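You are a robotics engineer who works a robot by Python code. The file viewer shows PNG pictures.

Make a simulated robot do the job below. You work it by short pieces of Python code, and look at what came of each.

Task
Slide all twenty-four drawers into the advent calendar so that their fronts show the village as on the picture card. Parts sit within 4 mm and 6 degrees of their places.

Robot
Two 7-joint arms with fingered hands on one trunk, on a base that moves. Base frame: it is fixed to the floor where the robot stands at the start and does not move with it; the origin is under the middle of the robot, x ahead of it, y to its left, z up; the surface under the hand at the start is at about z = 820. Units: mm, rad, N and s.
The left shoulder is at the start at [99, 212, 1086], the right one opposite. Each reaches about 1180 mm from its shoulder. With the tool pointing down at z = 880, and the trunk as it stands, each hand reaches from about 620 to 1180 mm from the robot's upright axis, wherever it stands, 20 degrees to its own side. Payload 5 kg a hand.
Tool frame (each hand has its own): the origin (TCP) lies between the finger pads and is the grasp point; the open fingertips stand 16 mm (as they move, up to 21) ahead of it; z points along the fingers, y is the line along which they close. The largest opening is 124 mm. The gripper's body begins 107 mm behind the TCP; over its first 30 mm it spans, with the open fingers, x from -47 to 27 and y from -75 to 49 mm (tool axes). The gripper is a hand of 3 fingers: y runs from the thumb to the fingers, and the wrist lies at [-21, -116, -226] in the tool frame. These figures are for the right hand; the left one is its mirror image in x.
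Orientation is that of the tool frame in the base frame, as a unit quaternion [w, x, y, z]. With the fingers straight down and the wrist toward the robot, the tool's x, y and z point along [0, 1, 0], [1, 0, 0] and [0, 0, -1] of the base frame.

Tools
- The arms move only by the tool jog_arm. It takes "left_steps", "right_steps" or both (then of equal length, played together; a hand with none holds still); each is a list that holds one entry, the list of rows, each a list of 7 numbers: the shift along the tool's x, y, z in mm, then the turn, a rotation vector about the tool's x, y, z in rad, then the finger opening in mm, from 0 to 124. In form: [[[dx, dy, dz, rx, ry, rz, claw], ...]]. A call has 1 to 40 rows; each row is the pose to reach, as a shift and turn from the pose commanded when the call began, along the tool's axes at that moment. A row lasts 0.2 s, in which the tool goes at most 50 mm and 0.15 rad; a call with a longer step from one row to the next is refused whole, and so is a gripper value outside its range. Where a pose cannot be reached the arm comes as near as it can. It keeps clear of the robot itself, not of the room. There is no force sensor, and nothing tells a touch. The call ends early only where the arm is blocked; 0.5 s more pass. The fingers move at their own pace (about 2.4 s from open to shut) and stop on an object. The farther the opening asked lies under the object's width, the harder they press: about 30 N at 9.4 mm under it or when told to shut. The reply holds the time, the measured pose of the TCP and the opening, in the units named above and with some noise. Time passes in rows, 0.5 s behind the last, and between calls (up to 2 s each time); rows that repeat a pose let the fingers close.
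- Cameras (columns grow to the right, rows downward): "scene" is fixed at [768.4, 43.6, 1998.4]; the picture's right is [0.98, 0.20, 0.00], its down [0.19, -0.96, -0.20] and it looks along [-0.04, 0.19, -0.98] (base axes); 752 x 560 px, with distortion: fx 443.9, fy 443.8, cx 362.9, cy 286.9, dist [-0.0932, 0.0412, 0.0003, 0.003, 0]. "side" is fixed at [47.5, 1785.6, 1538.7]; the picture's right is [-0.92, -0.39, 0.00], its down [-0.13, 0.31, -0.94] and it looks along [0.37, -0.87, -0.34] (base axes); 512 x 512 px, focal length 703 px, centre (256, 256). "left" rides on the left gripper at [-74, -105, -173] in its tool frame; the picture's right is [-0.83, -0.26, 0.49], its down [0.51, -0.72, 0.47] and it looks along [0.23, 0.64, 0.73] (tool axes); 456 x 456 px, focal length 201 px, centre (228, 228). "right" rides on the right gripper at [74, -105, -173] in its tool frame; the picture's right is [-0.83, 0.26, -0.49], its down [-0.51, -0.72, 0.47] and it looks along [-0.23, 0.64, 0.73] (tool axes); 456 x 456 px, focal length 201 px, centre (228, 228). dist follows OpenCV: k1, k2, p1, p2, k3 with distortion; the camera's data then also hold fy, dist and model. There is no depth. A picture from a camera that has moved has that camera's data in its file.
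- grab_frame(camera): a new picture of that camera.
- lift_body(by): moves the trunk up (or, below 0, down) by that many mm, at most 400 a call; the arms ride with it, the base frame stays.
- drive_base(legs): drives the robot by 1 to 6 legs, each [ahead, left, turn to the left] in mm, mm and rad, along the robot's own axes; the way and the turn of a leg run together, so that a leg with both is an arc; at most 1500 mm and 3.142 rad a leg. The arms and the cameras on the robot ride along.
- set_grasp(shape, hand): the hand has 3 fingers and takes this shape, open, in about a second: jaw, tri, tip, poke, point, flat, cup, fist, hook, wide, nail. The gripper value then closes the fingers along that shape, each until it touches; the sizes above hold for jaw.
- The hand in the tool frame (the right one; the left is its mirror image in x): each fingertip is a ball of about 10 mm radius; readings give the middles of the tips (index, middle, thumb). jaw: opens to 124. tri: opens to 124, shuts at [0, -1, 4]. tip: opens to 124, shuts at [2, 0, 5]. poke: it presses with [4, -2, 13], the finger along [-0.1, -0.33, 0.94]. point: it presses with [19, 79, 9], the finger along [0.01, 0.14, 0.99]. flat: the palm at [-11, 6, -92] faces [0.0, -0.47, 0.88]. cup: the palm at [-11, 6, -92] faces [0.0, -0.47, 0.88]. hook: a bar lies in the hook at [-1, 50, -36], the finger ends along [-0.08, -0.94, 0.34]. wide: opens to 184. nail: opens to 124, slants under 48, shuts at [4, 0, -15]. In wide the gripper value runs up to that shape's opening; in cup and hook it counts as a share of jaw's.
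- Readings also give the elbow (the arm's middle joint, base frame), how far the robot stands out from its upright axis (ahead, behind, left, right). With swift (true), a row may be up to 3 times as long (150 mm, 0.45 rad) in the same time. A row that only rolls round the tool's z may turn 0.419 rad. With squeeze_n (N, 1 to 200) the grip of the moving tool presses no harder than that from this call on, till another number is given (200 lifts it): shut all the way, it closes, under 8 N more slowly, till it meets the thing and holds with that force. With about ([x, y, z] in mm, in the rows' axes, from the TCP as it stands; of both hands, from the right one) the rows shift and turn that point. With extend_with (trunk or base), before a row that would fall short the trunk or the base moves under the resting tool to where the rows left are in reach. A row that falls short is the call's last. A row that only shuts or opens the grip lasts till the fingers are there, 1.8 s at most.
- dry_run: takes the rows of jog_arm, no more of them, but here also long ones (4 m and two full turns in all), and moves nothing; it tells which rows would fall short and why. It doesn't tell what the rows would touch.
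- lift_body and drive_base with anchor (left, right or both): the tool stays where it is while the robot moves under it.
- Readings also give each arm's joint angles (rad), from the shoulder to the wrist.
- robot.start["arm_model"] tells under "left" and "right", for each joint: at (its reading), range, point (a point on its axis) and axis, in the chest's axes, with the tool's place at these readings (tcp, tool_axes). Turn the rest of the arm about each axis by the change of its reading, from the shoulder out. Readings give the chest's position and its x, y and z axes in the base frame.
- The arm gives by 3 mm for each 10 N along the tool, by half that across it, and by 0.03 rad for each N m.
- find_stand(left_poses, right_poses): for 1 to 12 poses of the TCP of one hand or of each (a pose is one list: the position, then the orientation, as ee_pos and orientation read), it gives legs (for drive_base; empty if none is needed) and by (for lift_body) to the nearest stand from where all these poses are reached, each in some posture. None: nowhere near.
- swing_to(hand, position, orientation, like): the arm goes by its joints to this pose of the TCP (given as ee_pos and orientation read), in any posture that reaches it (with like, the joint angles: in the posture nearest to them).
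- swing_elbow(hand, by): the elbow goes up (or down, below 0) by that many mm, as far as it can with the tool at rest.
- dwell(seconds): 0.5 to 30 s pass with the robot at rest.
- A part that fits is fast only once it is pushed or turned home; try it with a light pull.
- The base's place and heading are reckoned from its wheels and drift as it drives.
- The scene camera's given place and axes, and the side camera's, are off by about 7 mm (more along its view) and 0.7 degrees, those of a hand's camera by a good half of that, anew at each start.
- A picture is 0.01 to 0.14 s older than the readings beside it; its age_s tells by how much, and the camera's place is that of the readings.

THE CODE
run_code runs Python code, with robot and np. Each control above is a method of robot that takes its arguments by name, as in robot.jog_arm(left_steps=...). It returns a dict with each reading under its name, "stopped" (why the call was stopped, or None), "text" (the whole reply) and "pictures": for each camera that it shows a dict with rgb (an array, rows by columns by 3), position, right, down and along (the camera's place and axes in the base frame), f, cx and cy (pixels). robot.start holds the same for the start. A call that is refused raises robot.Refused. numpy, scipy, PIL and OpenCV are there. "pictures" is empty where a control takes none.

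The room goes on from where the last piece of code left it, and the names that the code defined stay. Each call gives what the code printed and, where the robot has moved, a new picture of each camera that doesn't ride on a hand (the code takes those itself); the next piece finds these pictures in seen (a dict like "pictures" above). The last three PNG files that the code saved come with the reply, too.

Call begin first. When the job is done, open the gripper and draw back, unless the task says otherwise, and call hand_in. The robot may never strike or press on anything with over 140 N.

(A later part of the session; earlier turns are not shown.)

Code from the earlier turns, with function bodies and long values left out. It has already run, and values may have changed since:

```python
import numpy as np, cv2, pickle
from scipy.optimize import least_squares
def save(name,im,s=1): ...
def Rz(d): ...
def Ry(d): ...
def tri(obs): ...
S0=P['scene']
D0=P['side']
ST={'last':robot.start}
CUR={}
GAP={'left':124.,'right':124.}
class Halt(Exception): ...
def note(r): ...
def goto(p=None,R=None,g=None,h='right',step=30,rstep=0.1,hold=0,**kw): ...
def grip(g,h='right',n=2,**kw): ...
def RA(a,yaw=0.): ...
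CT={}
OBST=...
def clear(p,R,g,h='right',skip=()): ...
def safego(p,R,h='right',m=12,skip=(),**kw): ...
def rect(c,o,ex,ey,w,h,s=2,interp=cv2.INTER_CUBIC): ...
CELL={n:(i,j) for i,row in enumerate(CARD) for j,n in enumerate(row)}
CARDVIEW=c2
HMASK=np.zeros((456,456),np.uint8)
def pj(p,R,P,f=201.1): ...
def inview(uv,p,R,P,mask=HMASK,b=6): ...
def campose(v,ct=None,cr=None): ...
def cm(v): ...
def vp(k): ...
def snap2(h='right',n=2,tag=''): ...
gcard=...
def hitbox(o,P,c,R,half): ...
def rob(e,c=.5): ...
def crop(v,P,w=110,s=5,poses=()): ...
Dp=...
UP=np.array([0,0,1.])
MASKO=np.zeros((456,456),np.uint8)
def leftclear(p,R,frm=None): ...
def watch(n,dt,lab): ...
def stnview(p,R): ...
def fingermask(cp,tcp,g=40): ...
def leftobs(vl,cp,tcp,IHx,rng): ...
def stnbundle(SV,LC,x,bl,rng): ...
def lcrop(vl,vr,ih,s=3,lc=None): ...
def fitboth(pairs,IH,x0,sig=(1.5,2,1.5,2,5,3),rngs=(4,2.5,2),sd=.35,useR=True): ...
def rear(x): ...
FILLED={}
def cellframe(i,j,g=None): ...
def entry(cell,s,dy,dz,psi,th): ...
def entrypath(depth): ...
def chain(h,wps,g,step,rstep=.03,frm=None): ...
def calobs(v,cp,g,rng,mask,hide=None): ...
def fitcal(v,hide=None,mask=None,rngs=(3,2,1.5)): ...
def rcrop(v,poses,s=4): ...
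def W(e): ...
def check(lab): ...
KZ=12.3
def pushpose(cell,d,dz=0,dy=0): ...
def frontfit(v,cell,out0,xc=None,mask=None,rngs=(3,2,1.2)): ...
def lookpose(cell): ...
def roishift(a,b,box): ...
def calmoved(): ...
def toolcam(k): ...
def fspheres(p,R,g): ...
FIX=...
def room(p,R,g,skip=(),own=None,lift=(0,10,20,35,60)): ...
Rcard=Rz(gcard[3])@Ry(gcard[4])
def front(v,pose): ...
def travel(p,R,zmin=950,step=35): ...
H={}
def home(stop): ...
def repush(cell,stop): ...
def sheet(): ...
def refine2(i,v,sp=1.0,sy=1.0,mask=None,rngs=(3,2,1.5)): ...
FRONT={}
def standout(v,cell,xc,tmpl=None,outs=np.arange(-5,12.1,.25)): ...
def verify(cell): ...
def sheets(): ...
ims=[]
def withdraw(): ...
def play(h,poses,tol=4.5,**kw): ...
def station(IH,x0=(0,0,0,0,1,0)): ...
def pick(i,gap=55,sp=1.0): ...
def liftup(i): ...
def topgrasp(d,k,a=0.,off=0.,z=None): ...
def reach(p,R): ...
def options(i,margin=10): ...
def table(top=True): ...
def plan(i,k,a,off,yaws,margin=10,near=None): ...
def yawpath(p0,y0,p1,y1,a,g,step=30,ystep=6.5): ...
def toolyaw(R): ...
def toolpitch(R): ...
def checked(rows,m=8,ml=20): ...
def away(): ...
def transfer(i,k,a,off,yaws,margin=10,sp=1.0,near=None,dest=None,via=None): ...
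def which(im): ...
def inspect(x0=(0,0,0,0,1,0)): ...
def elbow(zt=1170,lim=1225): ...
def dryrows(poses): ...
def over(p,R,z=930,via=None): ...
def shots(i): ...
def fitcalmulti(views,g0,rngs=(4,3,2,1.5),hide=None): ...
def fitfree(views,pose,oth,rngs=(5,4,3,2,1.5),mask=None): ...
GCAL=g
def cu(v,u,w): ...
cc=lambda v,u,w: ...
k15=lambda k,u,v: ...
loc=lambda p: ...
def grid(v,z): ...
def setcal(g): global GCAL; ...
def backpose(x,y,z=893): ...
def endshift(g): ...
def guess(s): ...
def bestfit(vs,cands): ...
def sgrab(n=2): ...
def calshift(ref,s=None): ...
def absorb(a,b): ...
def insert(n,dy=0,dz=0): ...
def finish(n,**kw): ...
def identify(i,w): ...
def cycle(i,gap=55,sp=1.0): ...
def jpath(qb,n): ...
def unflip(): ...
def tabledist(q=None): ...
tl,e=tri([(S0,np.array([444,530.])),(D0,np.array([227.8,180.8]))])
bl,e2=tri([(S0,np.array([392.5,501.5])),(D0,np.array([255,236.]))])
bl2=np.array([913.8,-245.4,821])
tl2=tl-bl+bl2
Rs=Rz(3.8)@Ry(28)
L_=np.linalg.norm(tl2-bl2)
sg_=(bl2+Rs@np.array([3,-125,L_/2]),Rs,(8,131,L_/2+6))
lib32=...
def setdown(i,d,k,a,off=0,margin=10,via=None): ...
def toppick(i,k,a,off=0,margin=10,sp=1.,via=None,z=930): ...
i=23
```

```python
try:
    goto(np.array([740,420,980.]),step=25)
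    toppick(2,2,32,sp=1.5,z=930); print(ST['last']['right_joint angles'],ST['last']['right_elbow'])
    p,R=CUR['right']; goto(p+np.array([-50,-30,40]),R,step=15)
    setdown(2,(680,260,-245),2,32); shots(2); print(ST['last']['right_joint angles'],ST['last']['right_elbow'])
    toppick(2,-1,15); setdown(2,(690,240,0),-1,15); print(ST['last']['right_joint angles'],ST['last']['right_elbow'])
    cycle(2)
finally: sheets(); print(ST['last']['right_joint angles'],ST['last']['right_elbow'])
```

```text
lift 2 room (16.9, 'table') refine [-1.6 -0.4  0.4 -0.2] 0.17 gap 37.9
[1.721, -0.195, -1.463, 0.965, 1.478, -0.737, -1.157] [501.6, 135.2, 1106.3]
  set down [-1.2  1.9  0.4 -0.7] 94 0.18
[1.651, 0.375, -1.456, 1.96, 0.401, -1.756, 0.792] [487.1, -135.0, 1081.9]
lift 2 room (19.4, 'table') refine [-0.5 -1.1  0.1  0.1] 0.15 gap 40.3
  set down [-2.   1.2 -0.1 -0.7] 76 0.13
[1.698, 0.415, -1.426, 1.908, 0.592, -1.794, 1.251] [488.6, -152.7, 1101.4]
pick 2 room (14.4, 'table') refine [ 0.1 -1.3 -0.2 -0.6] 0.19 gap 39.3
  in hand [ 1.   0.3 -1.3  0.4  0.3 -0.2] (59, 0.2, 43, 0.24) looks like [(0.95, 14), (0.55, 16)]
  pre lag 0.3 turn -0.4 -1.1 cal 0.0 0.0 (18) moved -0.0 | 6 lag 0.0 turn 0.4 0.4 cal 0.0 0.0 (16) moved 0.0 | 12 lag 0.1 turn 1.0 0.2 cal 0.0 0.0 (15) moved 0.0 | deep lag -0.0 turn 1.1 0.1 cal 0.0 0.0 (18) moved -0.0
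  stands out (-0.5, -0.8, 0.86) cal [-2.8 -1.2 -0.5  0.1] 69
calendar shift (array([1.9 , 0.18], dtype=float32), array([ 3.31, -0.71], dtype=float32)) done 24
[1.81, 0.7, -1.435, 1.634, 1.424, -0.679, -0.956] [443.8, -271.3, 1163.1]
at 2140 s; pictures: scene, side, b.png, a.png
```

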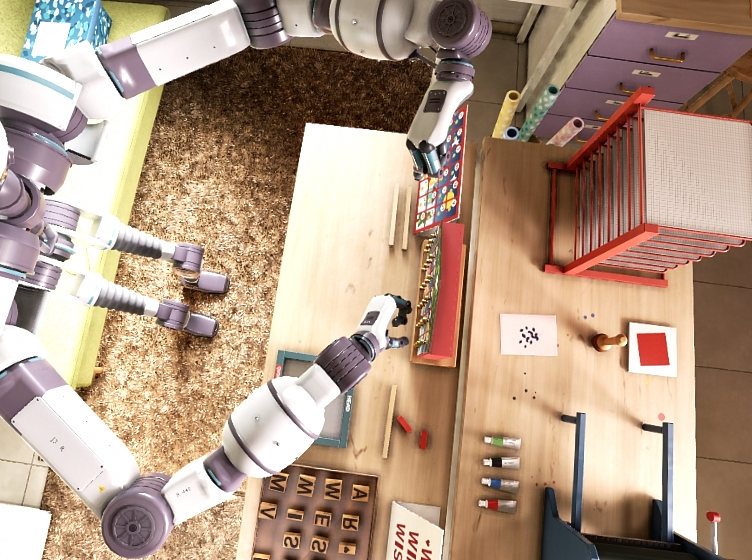

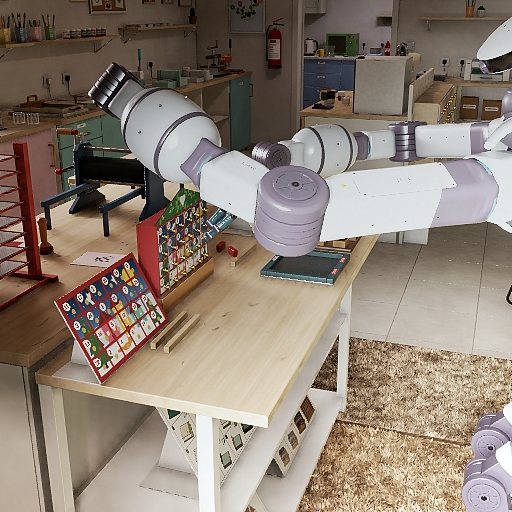

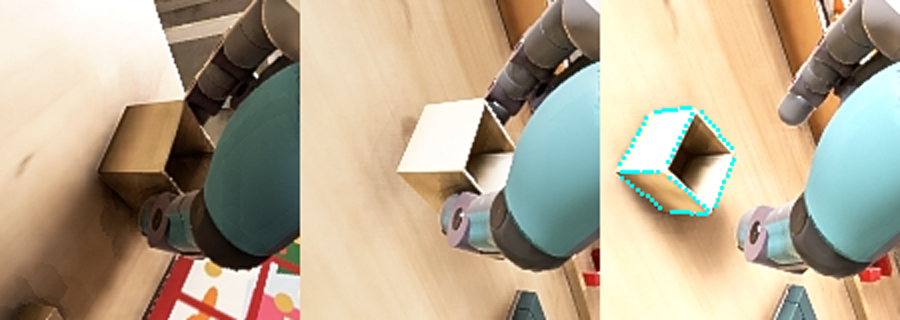

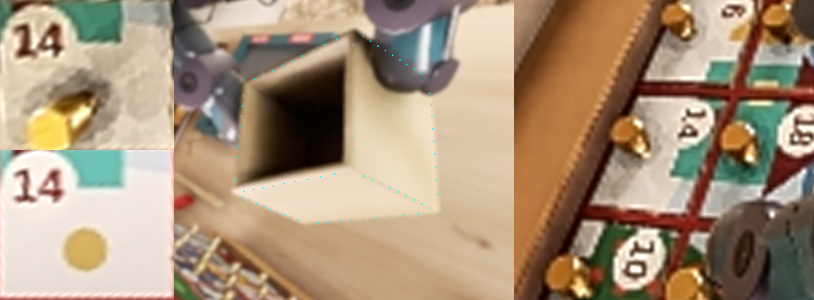

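```python
Rc=Rz(GCAL[3]); L2W=lambda x,y,z:np.r_[(GCAL[:3]+Rc@np.array([x,y,0]))[:2],z]
FV=[]
over(L2W(-90,-150,980),RA(20,-40),z=980)
Rg=RA(-30,-80)
for loc_ in ((-62,-150,905),(-62,-60,905),(-62,40,905)):
    p=L2W(*loc_); print(clear(p,Rg,52),p+Rg@CT['right'])
    over(p,Rg,z=905); FV.append(snap2(n=4))
print(ST['last']['right_joint angles'])
ims=[]
for i_ in range(4):
    o,_=cellframe(i_,5); im=rect(FV[0],o+Rc@np.array([-18,-21.7,42]),Rc[:,0],-UP,30,46,10).copy()
    for t in (13,18,23): cv2.line(im,(t*10,0),(t*10,25),(0,255,255),1); cv2.line(im,(t*10,435),(t*10,460),(0,255,255),1)
    ims.append(im)
save('b.png',np.hstack(ims))
save('a.png',np.hstack([v['rgb'][60:400,0:290] for v in FV]),2)
```

```text
{'table': 63, 'drawers': 22, 'cal': -15, 'gable': 73, 'card': 312, 'sign': 246, 'rack': 333, 'sign2': 229} [ 741.85   73.6  1093.08]
Traceback (most recent call last):
  File "code86", line 8, in <module>
    over(p,Rg,z=905); FV.append(snap2(n=4))
    ~~~~^^^^^^^^^^^^
Halt: path [824.15 110.54 951.9 ] {'cal': 1, 'gable': 19, 'card': 297, 'sign': 328, 'rack': 339, 'sign2': 324} left 293
at 2143 s; pictures: scene, side
```

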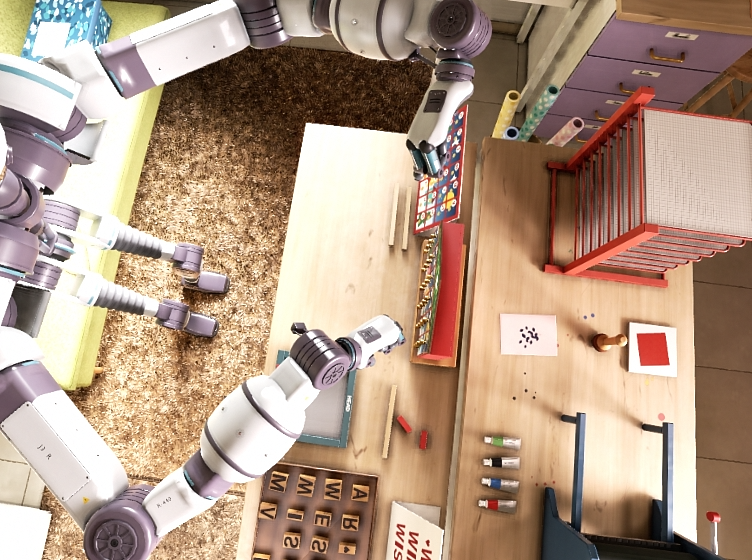

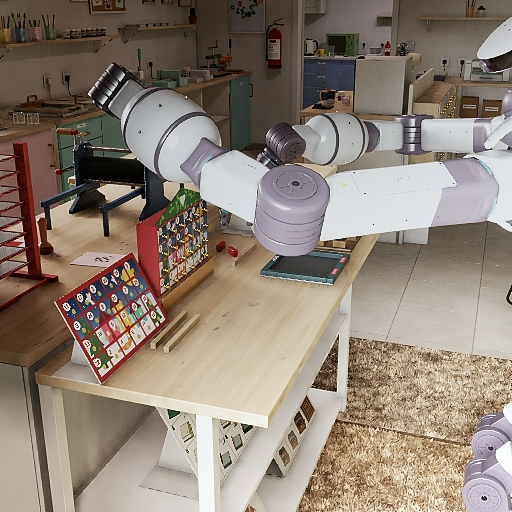

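```python
lib33 = r'''
def tileshift(v,cell,xc=None):
    """in-plane shift (left, up) of a front's picture from its place on the calendar's face"""
    n=FILLED[cell]; T=cv2.GaussianBlur(FRONT[n].astype(np.float32),(0,0),1)[::2,::2]; o,Rc=cellframe(*cell); cp=campose(v)
    U,V_=np.meshgrid((np.arange(FRONT[n].shape[1])+.5)/4,(np.arange(FRONT[n].shape[0])+.5)/4); U=U[::2,::2]; V_=V_[::2,::2]
    P0=o+np.c_[0*U.ravel(),21.7-U.ravel(),37.5-V_.ravel()]@Rc.T
    m=(U>1.5)&(U<41.5)&(V_>1.5)&(V_<36)&~((U<29)&(V_>18.5))&~((U>38)&(V_<22)); m0=m.sum()
    for c in FILLED:
        if abs(c[0]-cell[0])<2 and abs(c[1]-cell[1])<2: m&=~hitbox(cp[0],P0,cellframe(*c)[0]+Rc@np.array([-8,0,KZ]),Rc,np.array([8,7.5,7.5])).reshape(U.shape)
    m&=inview(pj(*cp,P0),*cp,P0,cv2.dilate(HMASK|MASKO,np.ones((7,7)))).reshape(U.shape); mf=m.astype(np.float32)
    if m.sum()<.55*m0: return None
    def hp(a):
        a=np.sqrt(np.maximum(a,0)); lo=cv2.GaussianBlur(a*mf[...,None],(0,0),6)/(cv2.GaussianBlur(mf,(0,0),6)[...,None]+1e-6); d=(a-lo)[m].ravel(); return d/(np.linalg.norm(d)+1e-9)
    t=hp(T); im=v['rgb'].astype(np.float32)
    def sc(y,z):
        uv=(pj(*cp,P0+Rc@np.array([0,y,z]))-.5).astype(np.float32).reshape(U.shape+(2,)); return float(hp(cv2.remap(im,uv[...,0],uv[...,1],cv2.INTER_CUBIC))@t)
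    b=max((sc(y,z),y,z) for y in np.arange(-5,5.1,1) for z in np.arange(-5,5.1,1))
    for st in (.4,.15,.06): b=max((sc(b[1]+a*st,b[2]+c*st),b[1]+a*st,b[2]+c*st) for a in (-2,-1,0,1,2) for c in (-2,-1,0,1,2))
    d=Rc.T@(o+UP*19-cp[0]); return np.array([b[1],b[2],d[1]/d[0],d[2]/d[0],b[0]])
def press(cell,stop):
    goto(*pushpose(cell,42,0),step=12); play('right',chain('right',[pushpose(cell,31,0)],52,4)+chain('right',[pushpose(cell,stop,0)],52,1.3,frm=pushpose(cell,31,0))); goto(*pushpose(cell,42,0),step=8)
'''
open('lib33.py','w').write(lib33); exec(lib33)
cell=CELL[12]; over(L2W(-90,-60,990),RA(38,4),z=980); ref=sgrab(); nb=[(3,3),(2,2),(3,2),(3,4)]
def rel():
    goto(*lookpose(cell),step=22); v=snap2(n=4); a=tileshift(v,cell); b=[tileshift(v,c) for c in nb]; b=[x for x in b if x is not None]; return a,a[:2]-np.mean([x[:2] for x in b],0),v
a0,r0,v0_=rel(); print(a0,r0); ims=[crop(v0_,cellframe(*cell)[0]+UP*19,75,5)]
for stop in (24.8,23.3):
    goto(*pushpose(cell,55,25),step=20); press(cell,stop); a,r_,v=rel(); print(stop,a,r_,'moved in by',-((r_-r0)@a[2:4])/(a[2:4]@a[2:4]),'calendar',calshift(ref)); ims.append(crop(v,cellframe(*cell)[0]+UP*19,75,5))
save('a.png',np.hstack(ims))
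```

```text
Traceback (most recent call last):
  File "code87", line 28, in <module>
    a0,r0,v0_=rel(); print(a0,r0); ims=[crop(v0_,cellframe(*cell)[0]+UP*19,75,5)]
              ~~~^^
  File "code87", line 27, in rel
    goto(*lookpose(cell),step=22); v=snap2(n=4); a=tileshift(v,cell); b=[tileshift(v,c) for c in nb]; b=[x for x in b if x is not None]; return a,a[:2]-np.mean([x[:2] for x in b],0),v
                                                                                                                                                  ~^^^^
TypeError: 'NoneType' object is not subscriptable
at 2147 s; pictures: scene, side
```

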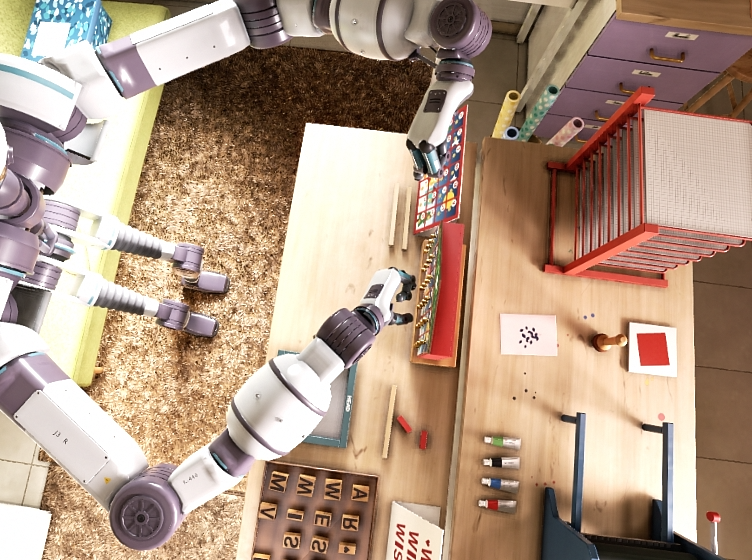

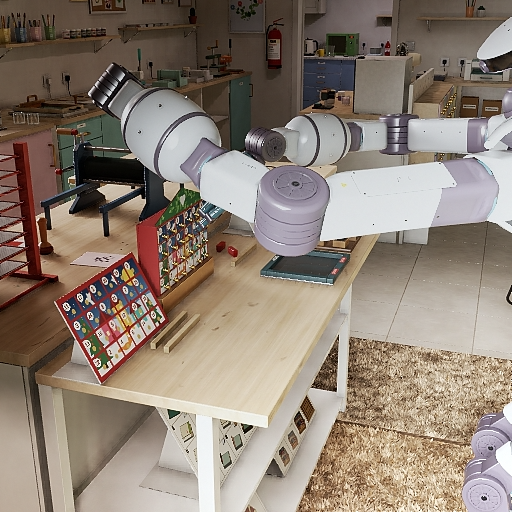

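```python
exec(open('lib33.py').read().replace('.55*m0','.35*m0'))
def rel():
    p,R=lookpose(cell); goto(p+UP*14-Rc[:,0]*4,R,step=22); v=snap2(n=4); a=tileshift(v,cell); b=[tileshift(v,c) for c in nb]; b=[x for x in b if x is not None]; return a,a[:2]-np.mean([x[:2] for x in b],0),v
a0,r0,v0_=rel(); print(a0,r0); ims=[crop(v0_,cellframe(*cell)[0]+UP*19,75,5)]
for stop in (24.8,23.3):
    goto(*pushpose(cell,55,25),step=20); press(cell,stop); goto(*pushpose(cell,52,0),step=10); a,r_,v=rel(); print(stop,a,r_,'moved in by',-((r_-r0)@a[2:4])/(a[2:4]@a[2:4]),'calendar',calshift(ref)); ims.append(crop(v,cellframe(*cell)[0]+UP*19,75,5))
save('a.png',np.hstack(ims))
```

```text
[-1.85 -1.66  0.52 -0.81  0.89] [-0.58  0.59]
24.8 [-0.46 -2.09  0.52 -0.81  0.89] [0.38 0.38] moved in by -0.7306790591112855 calendar (array([-0.05, -0.02], dtype=float32), array([-0.06, -0.01], dtype=float32))
23.3 [-1.25 -3.06  0.52 -0.81  0.89] [-0.21  0.57] moved in by -0.22915153386010034 calendar (array([ 0.04, -0.07], dtype=float32), array([0.01, 0.01], dtype=float32))
at 2169 s; pictures: scene, side, a.png
```

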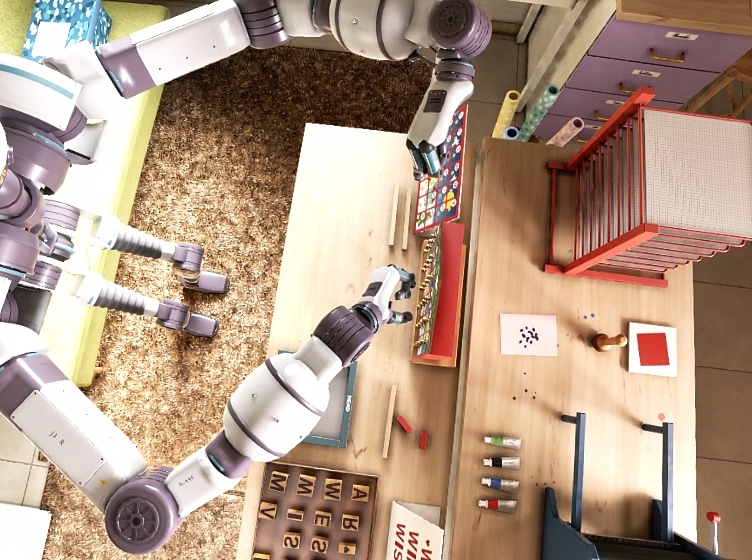

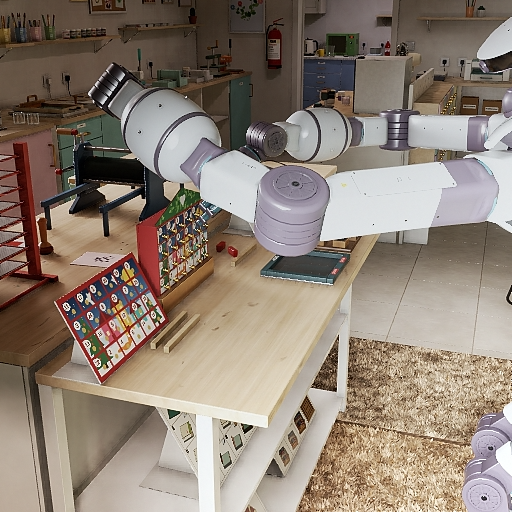

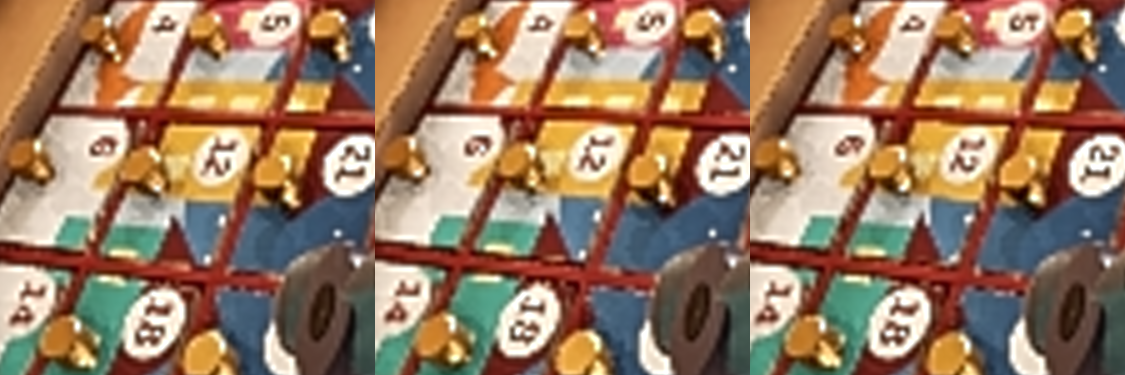

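```python
goto(L2W(-90,-30,1040),RA(45,0),step=25); grip(20); LV=[];HV=[]
for loc_,R in (((-95,-70,1090),RA(75,-25)),((-95,50,1090),RA(75,-35))):
    safego(L2W(*loc_),R); LV.append(snap2(n=4))
for loc_,R in (((-50,60,1105),RA(35,-5)),((-50,-30,1115),RA(35,-5)),((-50,-130,1110),RA(35,-5)),((-55,-120,1030),RA(35,-5)),((-55,-20,1030),RA(35,-5)),((-55,90,1030),RA(35,-5))):
    p=L2W(*loc_); assert leftclear(p,R)>20; safego(p,R); HV.append(snap2(n=4))
cells=sorted(FILLED); rows=[]
for kv,v in enumerate(LV+HV):
    for kc,c in enumerate(cells):
        t=tileshift(v,c)
        if t is not None and t[4]>.7 and abs(t[1])<5: rows.append((kv,kc,t[1],t[3],c[0]-1.5,c[1]-2.5))
A=np.array(rows); nv=len(LV+HV)
def f(x):
    kv=A[:,0].astype(int);kc=A[:,1].astype(int); vv=x[48:].reshape(nv,3)
    return np.r_[rob(x[kc]*A[:,3]+x[24+kc]+vv[kv,0]+vv[kv,1]*A[:,4]+vv[kv,2]*A[:,5]-A[:,2],.4)/.25,x[:24]/5,x[24:48]/1,(vv/np.array([2,.15,.1])).ravel()]
s=least_squares(f,np.zeros(48+3*nv)); pr=s.x[:24]-s.x[cells.index(CELL[12])]
print('stands out relative to drawer 12 (mm)\n',pr.reshape(4,6).round(1),'\nviews per cell\n',np.bincount(A[:,1].astype(int),minlength=24).reshape(4,6))
o=GCAL[:3]+Rc@np.array([0,160,100]); im=rect(LV[0],o,-Rc[:,1],-UP,320,200,3)
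save('a.png',np.hstack([im,rect(cm(CARDVIEW),gcard[:3]+Rcard@np.array([0,160,100]),-Rcard[:,1],-Rcard[:,2],320,200,3)]))
```

```text
stands out relative to drawer 12 (mm)
 [[ 1.3 -0.   0.7  1.3 -0.1  0.9]
 [-0.4  0.5 -0.1 -0.   0.4  2.2]
 [ 0.   0.2 -0.   0.   0.   0.9]
 [ 0.4  0.5 -0.   1.4 -0.1  0. ]] 
views per cell
 [[4 5 6 6 6 5]
 [4 4 6 6 6 5]
 [5 5 7 8 8 7]
 [6 5 8 6 8 7]]
at 2191 s; pictures: scene, side, a.png
```

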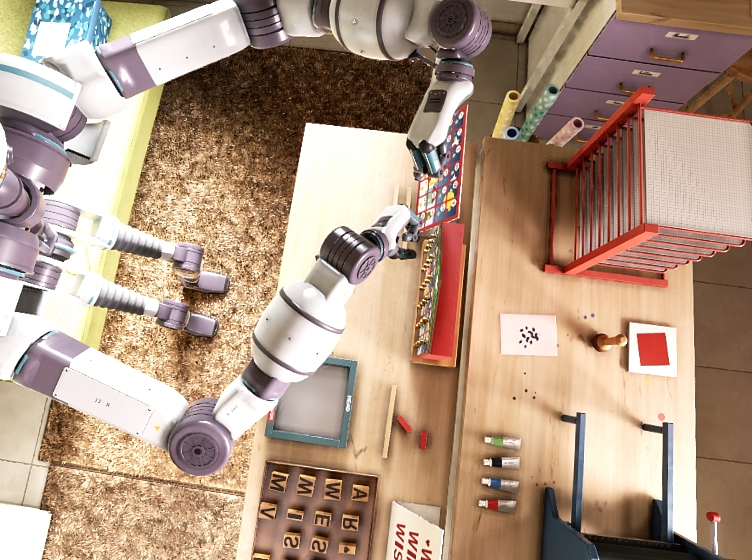

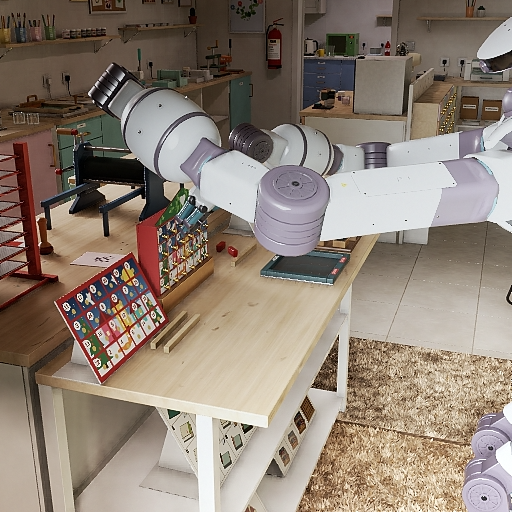

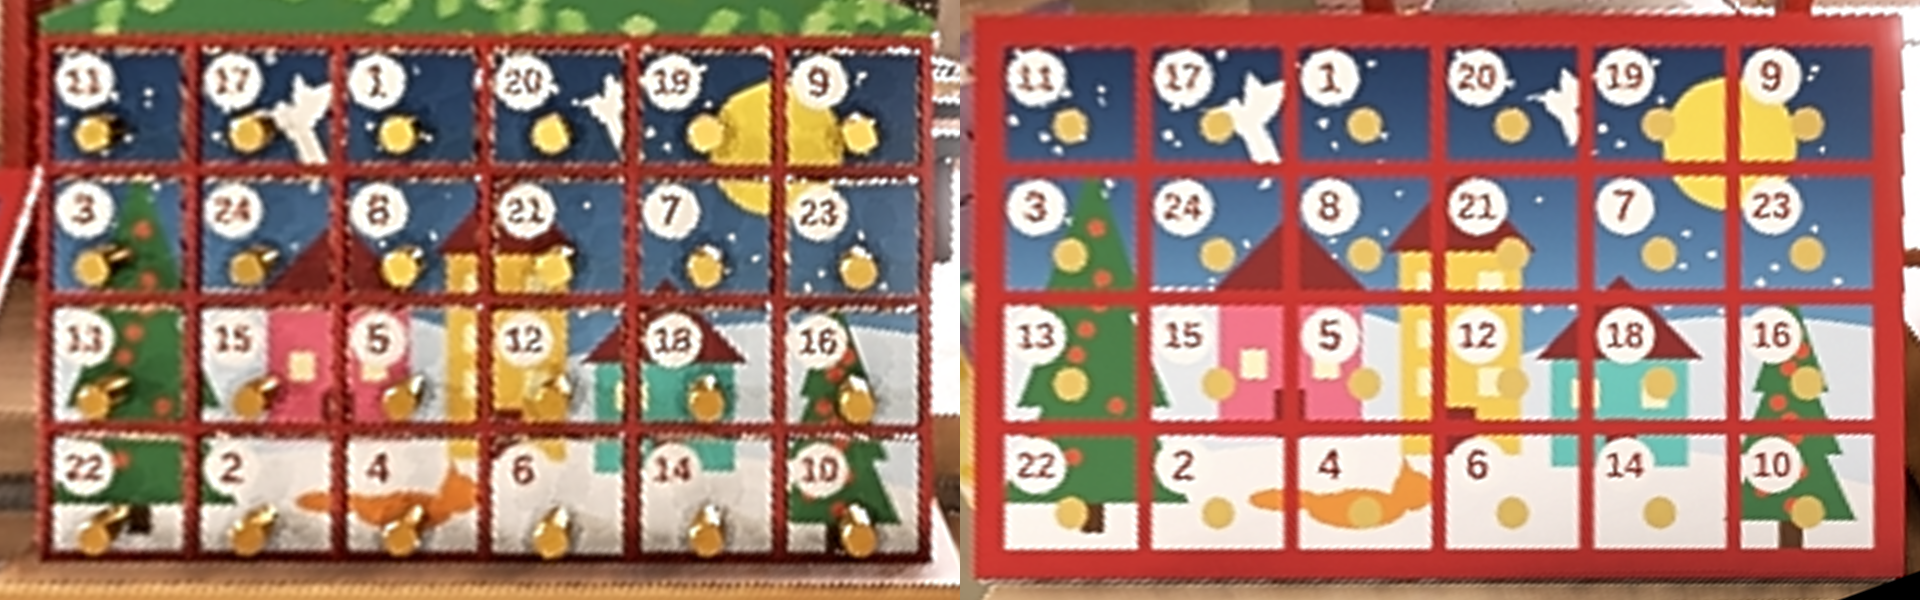

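```python
goto(L2W(-80,90,1030),RA(45,3.9),step=20); grip(52); ref=sgrab()
for n in (11,1,20,9,23,16,6):
    c=CELL[n]; goto(*pushpose(c,48,0),step=25); press(c,25.0); sh=calshift(ref); print(n,sh)
    if max(sh[0][0],sh[1][0])>1: break
goto(*pushpose(c,60,0),step=10); goto(L2W(-90,-30,1040),RA(45,0),step=25); grip(20); LV=[];HV=[]
for loc_,R in (((-95,-70,1090),RA(75,-25)),((-95,50,1090),RA(75,-35))):
    safego(L2W(*loc_),R); LV.append(snap2(n=4))
for loc_,R in (((-50,60,1105),RA(35,-5)),((-50,-30,1115),RA(35,-5)),((-50,-130,1110),RA(35,-5)),((-55,-120,1030),RA(35,-5)),((-55,-20,1030),RA(35,-5)),((-55,90,1030),RA(35,-5))):
    p=L2W(*loc_); safego(p,R); HV.append(snap2(n=4))
rows=[]
for kv,v in enumerate(LV+HV):
    for kc,c in enumerate(cells):
        t=tileshift(v,c)
        if t is not None and t[4]>.7 and abs(t[1])<5: rows.append((kv,kc,t[1],t[3],c[0]-1.5,c[1]-2.5))
A=np.array(rows); s=least_squares(f,np.zeros(48+3*nv)); pr=s.x[:24]-s.x[cells.index(CELL[12])]; print(pr.reshape(4,6).round(1))
```

```text
11 (array([-0.04, -0.06], dtype=float32), array([-0.01,  0.  ], dtype=float32))
1 (array([ 0.02, -0.1 ], dtype=float32), array([ 0.06, -0.06], dtype=float32))
20 (array([-0.02, -0.05], dtype=float32), array([ 0.14, -0.03], dtype=float32))
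9 (array([ 0.05, -0.07], dtype=float32), array([ 0.17, -0.01], dtype=float32))
23 (array([ 0.06, -0.04], dtype=float32), array([0.12, 0.01], dtype=float32))
16 (array([ 0.06, -0.05], dtype=float32), array([0.19, 0.01], dtype=float32))
6 (array([ 0.01, -0.08], dtype=float32), array([ 0.12, -0.03], dtype=float32))
[[ 1.7  1.   0.9  0.6  0.4 -0.1]
 [ 1.4  1.5  0.6  0.5  0.5 -0.2]
 [ 1.   1.1  0.3  0.  -0.3 -0.5]
 [ 0.8  0.6 -0.  -0.2 -0.4 -1.1]]
at 2257 s; pictures: scene, side
```

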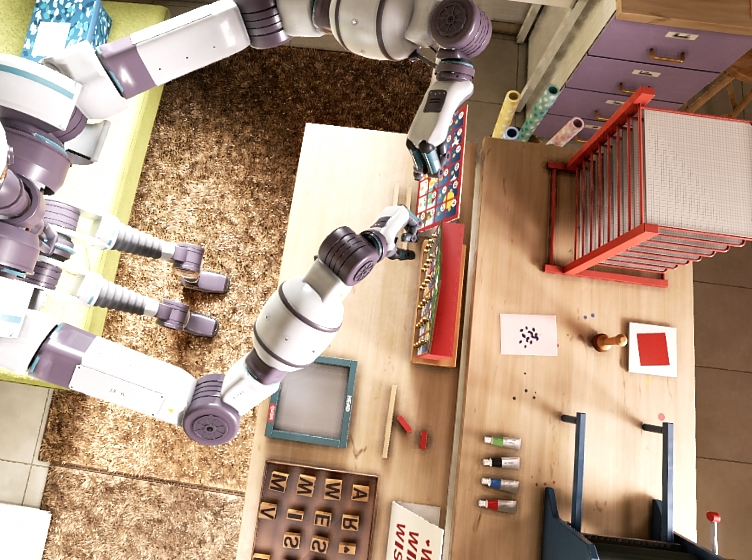

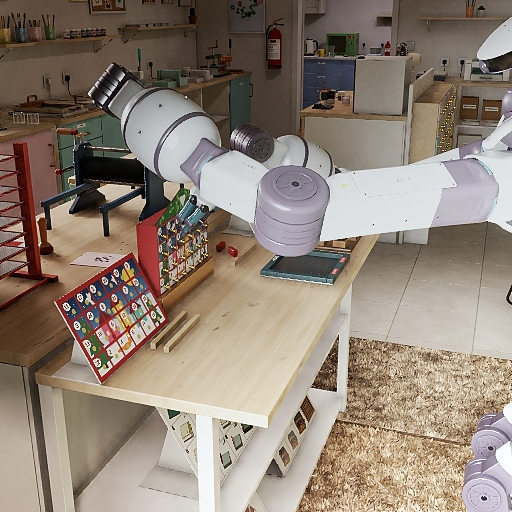

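```python
X=np.array([(1,c[0],c[1]) for c in cells],float); print('about one plane\n',(pr-X@np.linalg.lstsq(X,pr,rcond=None)[0]).reshape(4,6).round(1))
print(ST['last']['right_elbow'],ST['last']['right_joint angles'],tabledist())
goto(L2W(-130,60,1050),step=20)
if ST['last']['right_elbow'][2]<1130: note(robot.swing_elbow(hand='right',by=float(1180-ST['last']['right_elbow'][2])))
safego(np.array([700,180,1090.]),RA(60,-20)); vfin=snap2(n=4)
safego(np.array([640,-120,1130.]),RA(25,-30)); note(robot.set_grasp(shape='jaw',hand='right')); GAP['right']=124.; print(ST['last']['right_elbow'],tabledist())
p,R=CUR['left']; goto(p+np.array([-60,120,90]),R,h='left',step=25); goto(p+np.array([-200,330,110]),R,h='left',step=25)
r=note(robot.set_grasp(shape='jaw',hand='left')); GAP['left']=124.; r=note(robot.dwell(seconds=3)); print(r['left_ee_pos'],r['right_ee_pos'],r['left_finger_gap'],r['right_finger_gap'],r['left_elbow'])
s=sgrab(3).astype(np.uint8); print(calmoved())
save('b.png',np.hstack([S0['rgb'][90:560,240:560],s[90:560,240:560]]),2)
save('a.png',rect(vfin,GCAL[:3]+Rc@np.array([0,165,150]),-Rc[:,1],-UP,330,290,2.5))
```

```text
about one plane
 [[ 0.  -0.3 -0.1 -0.1  0.  -0.1]
 [-0.   0.4 -0.2  0.1  0.4  0.1]
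 [-0.1  0.3 -0.1 -0.1 -0.1  0. ]
 [-0.   0.1 -0.2 -0.   0.1 -0.2]]
[484.5, -84.7, 1036.8] [1.534, 0.255, -0.904, 1.604, 0.86, -1.213, -0.649] 142
[186.8, -457.0, 1238.2] 293
[644.3, 755.1, 1335.8] [639.7, -119.2, 1130.5] 118.6 114.6 [261.6, 864.9, 1255.4]
(array([ 1.93, -0.51], dtype=float32), array([ 3.6 , -0.79], dtype=float32))
at 2277 s; pictures: scene, side, b.png, a.png
```

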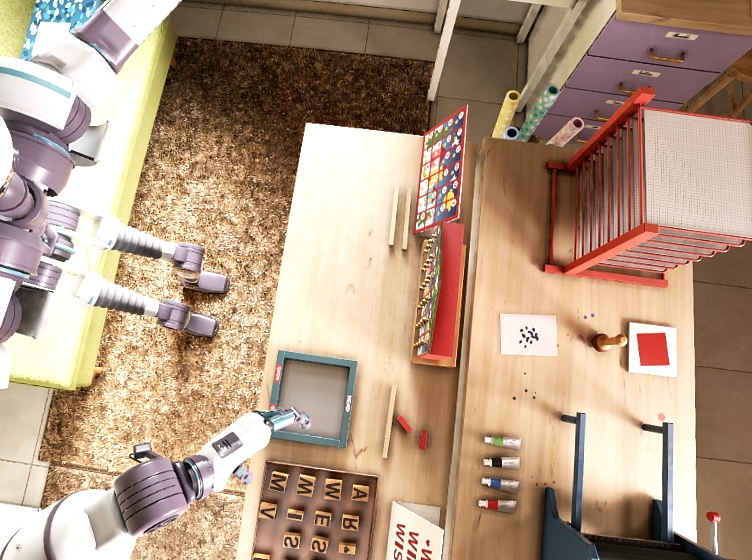

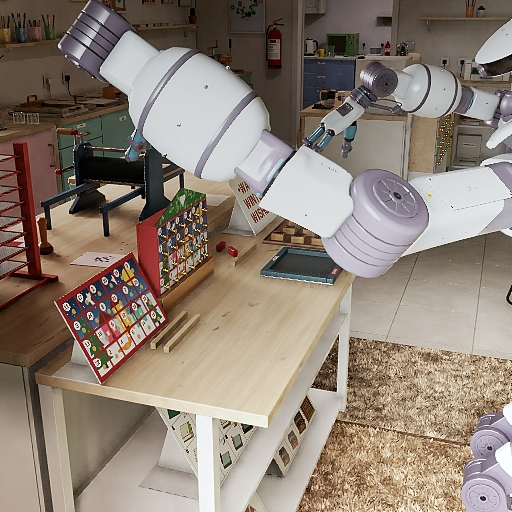

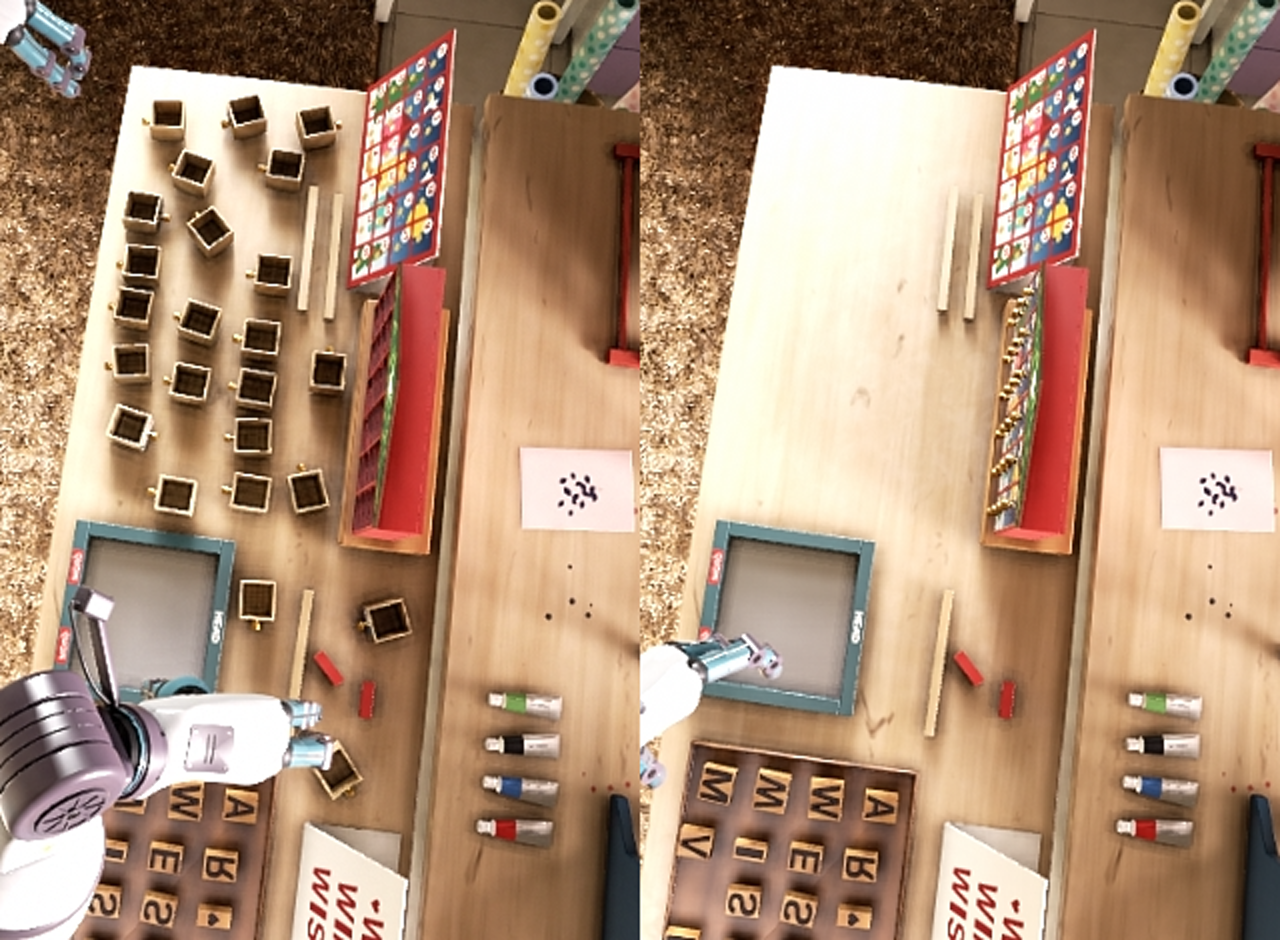

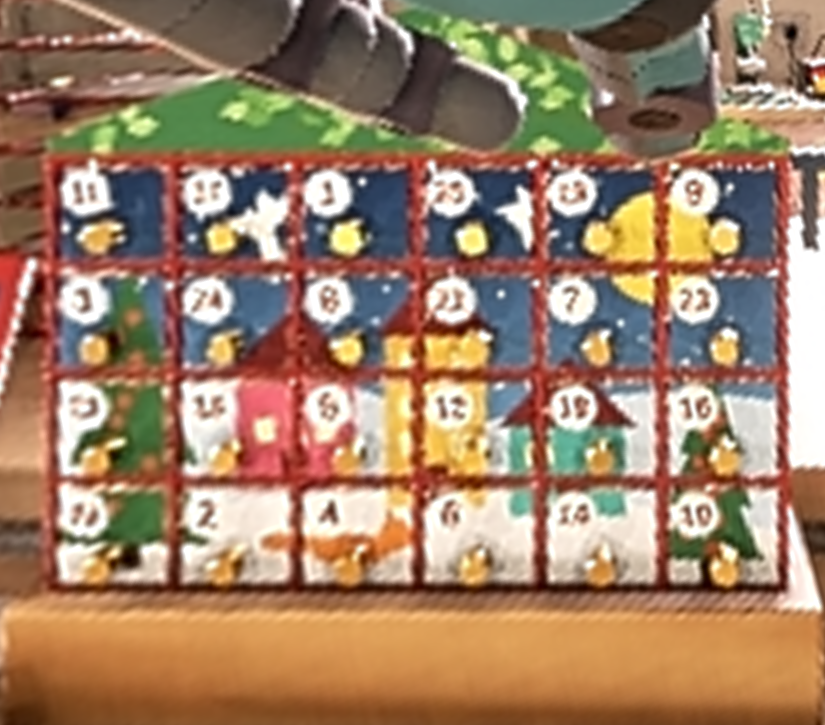

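Request:
hand_in()

```text
Handed in.
```

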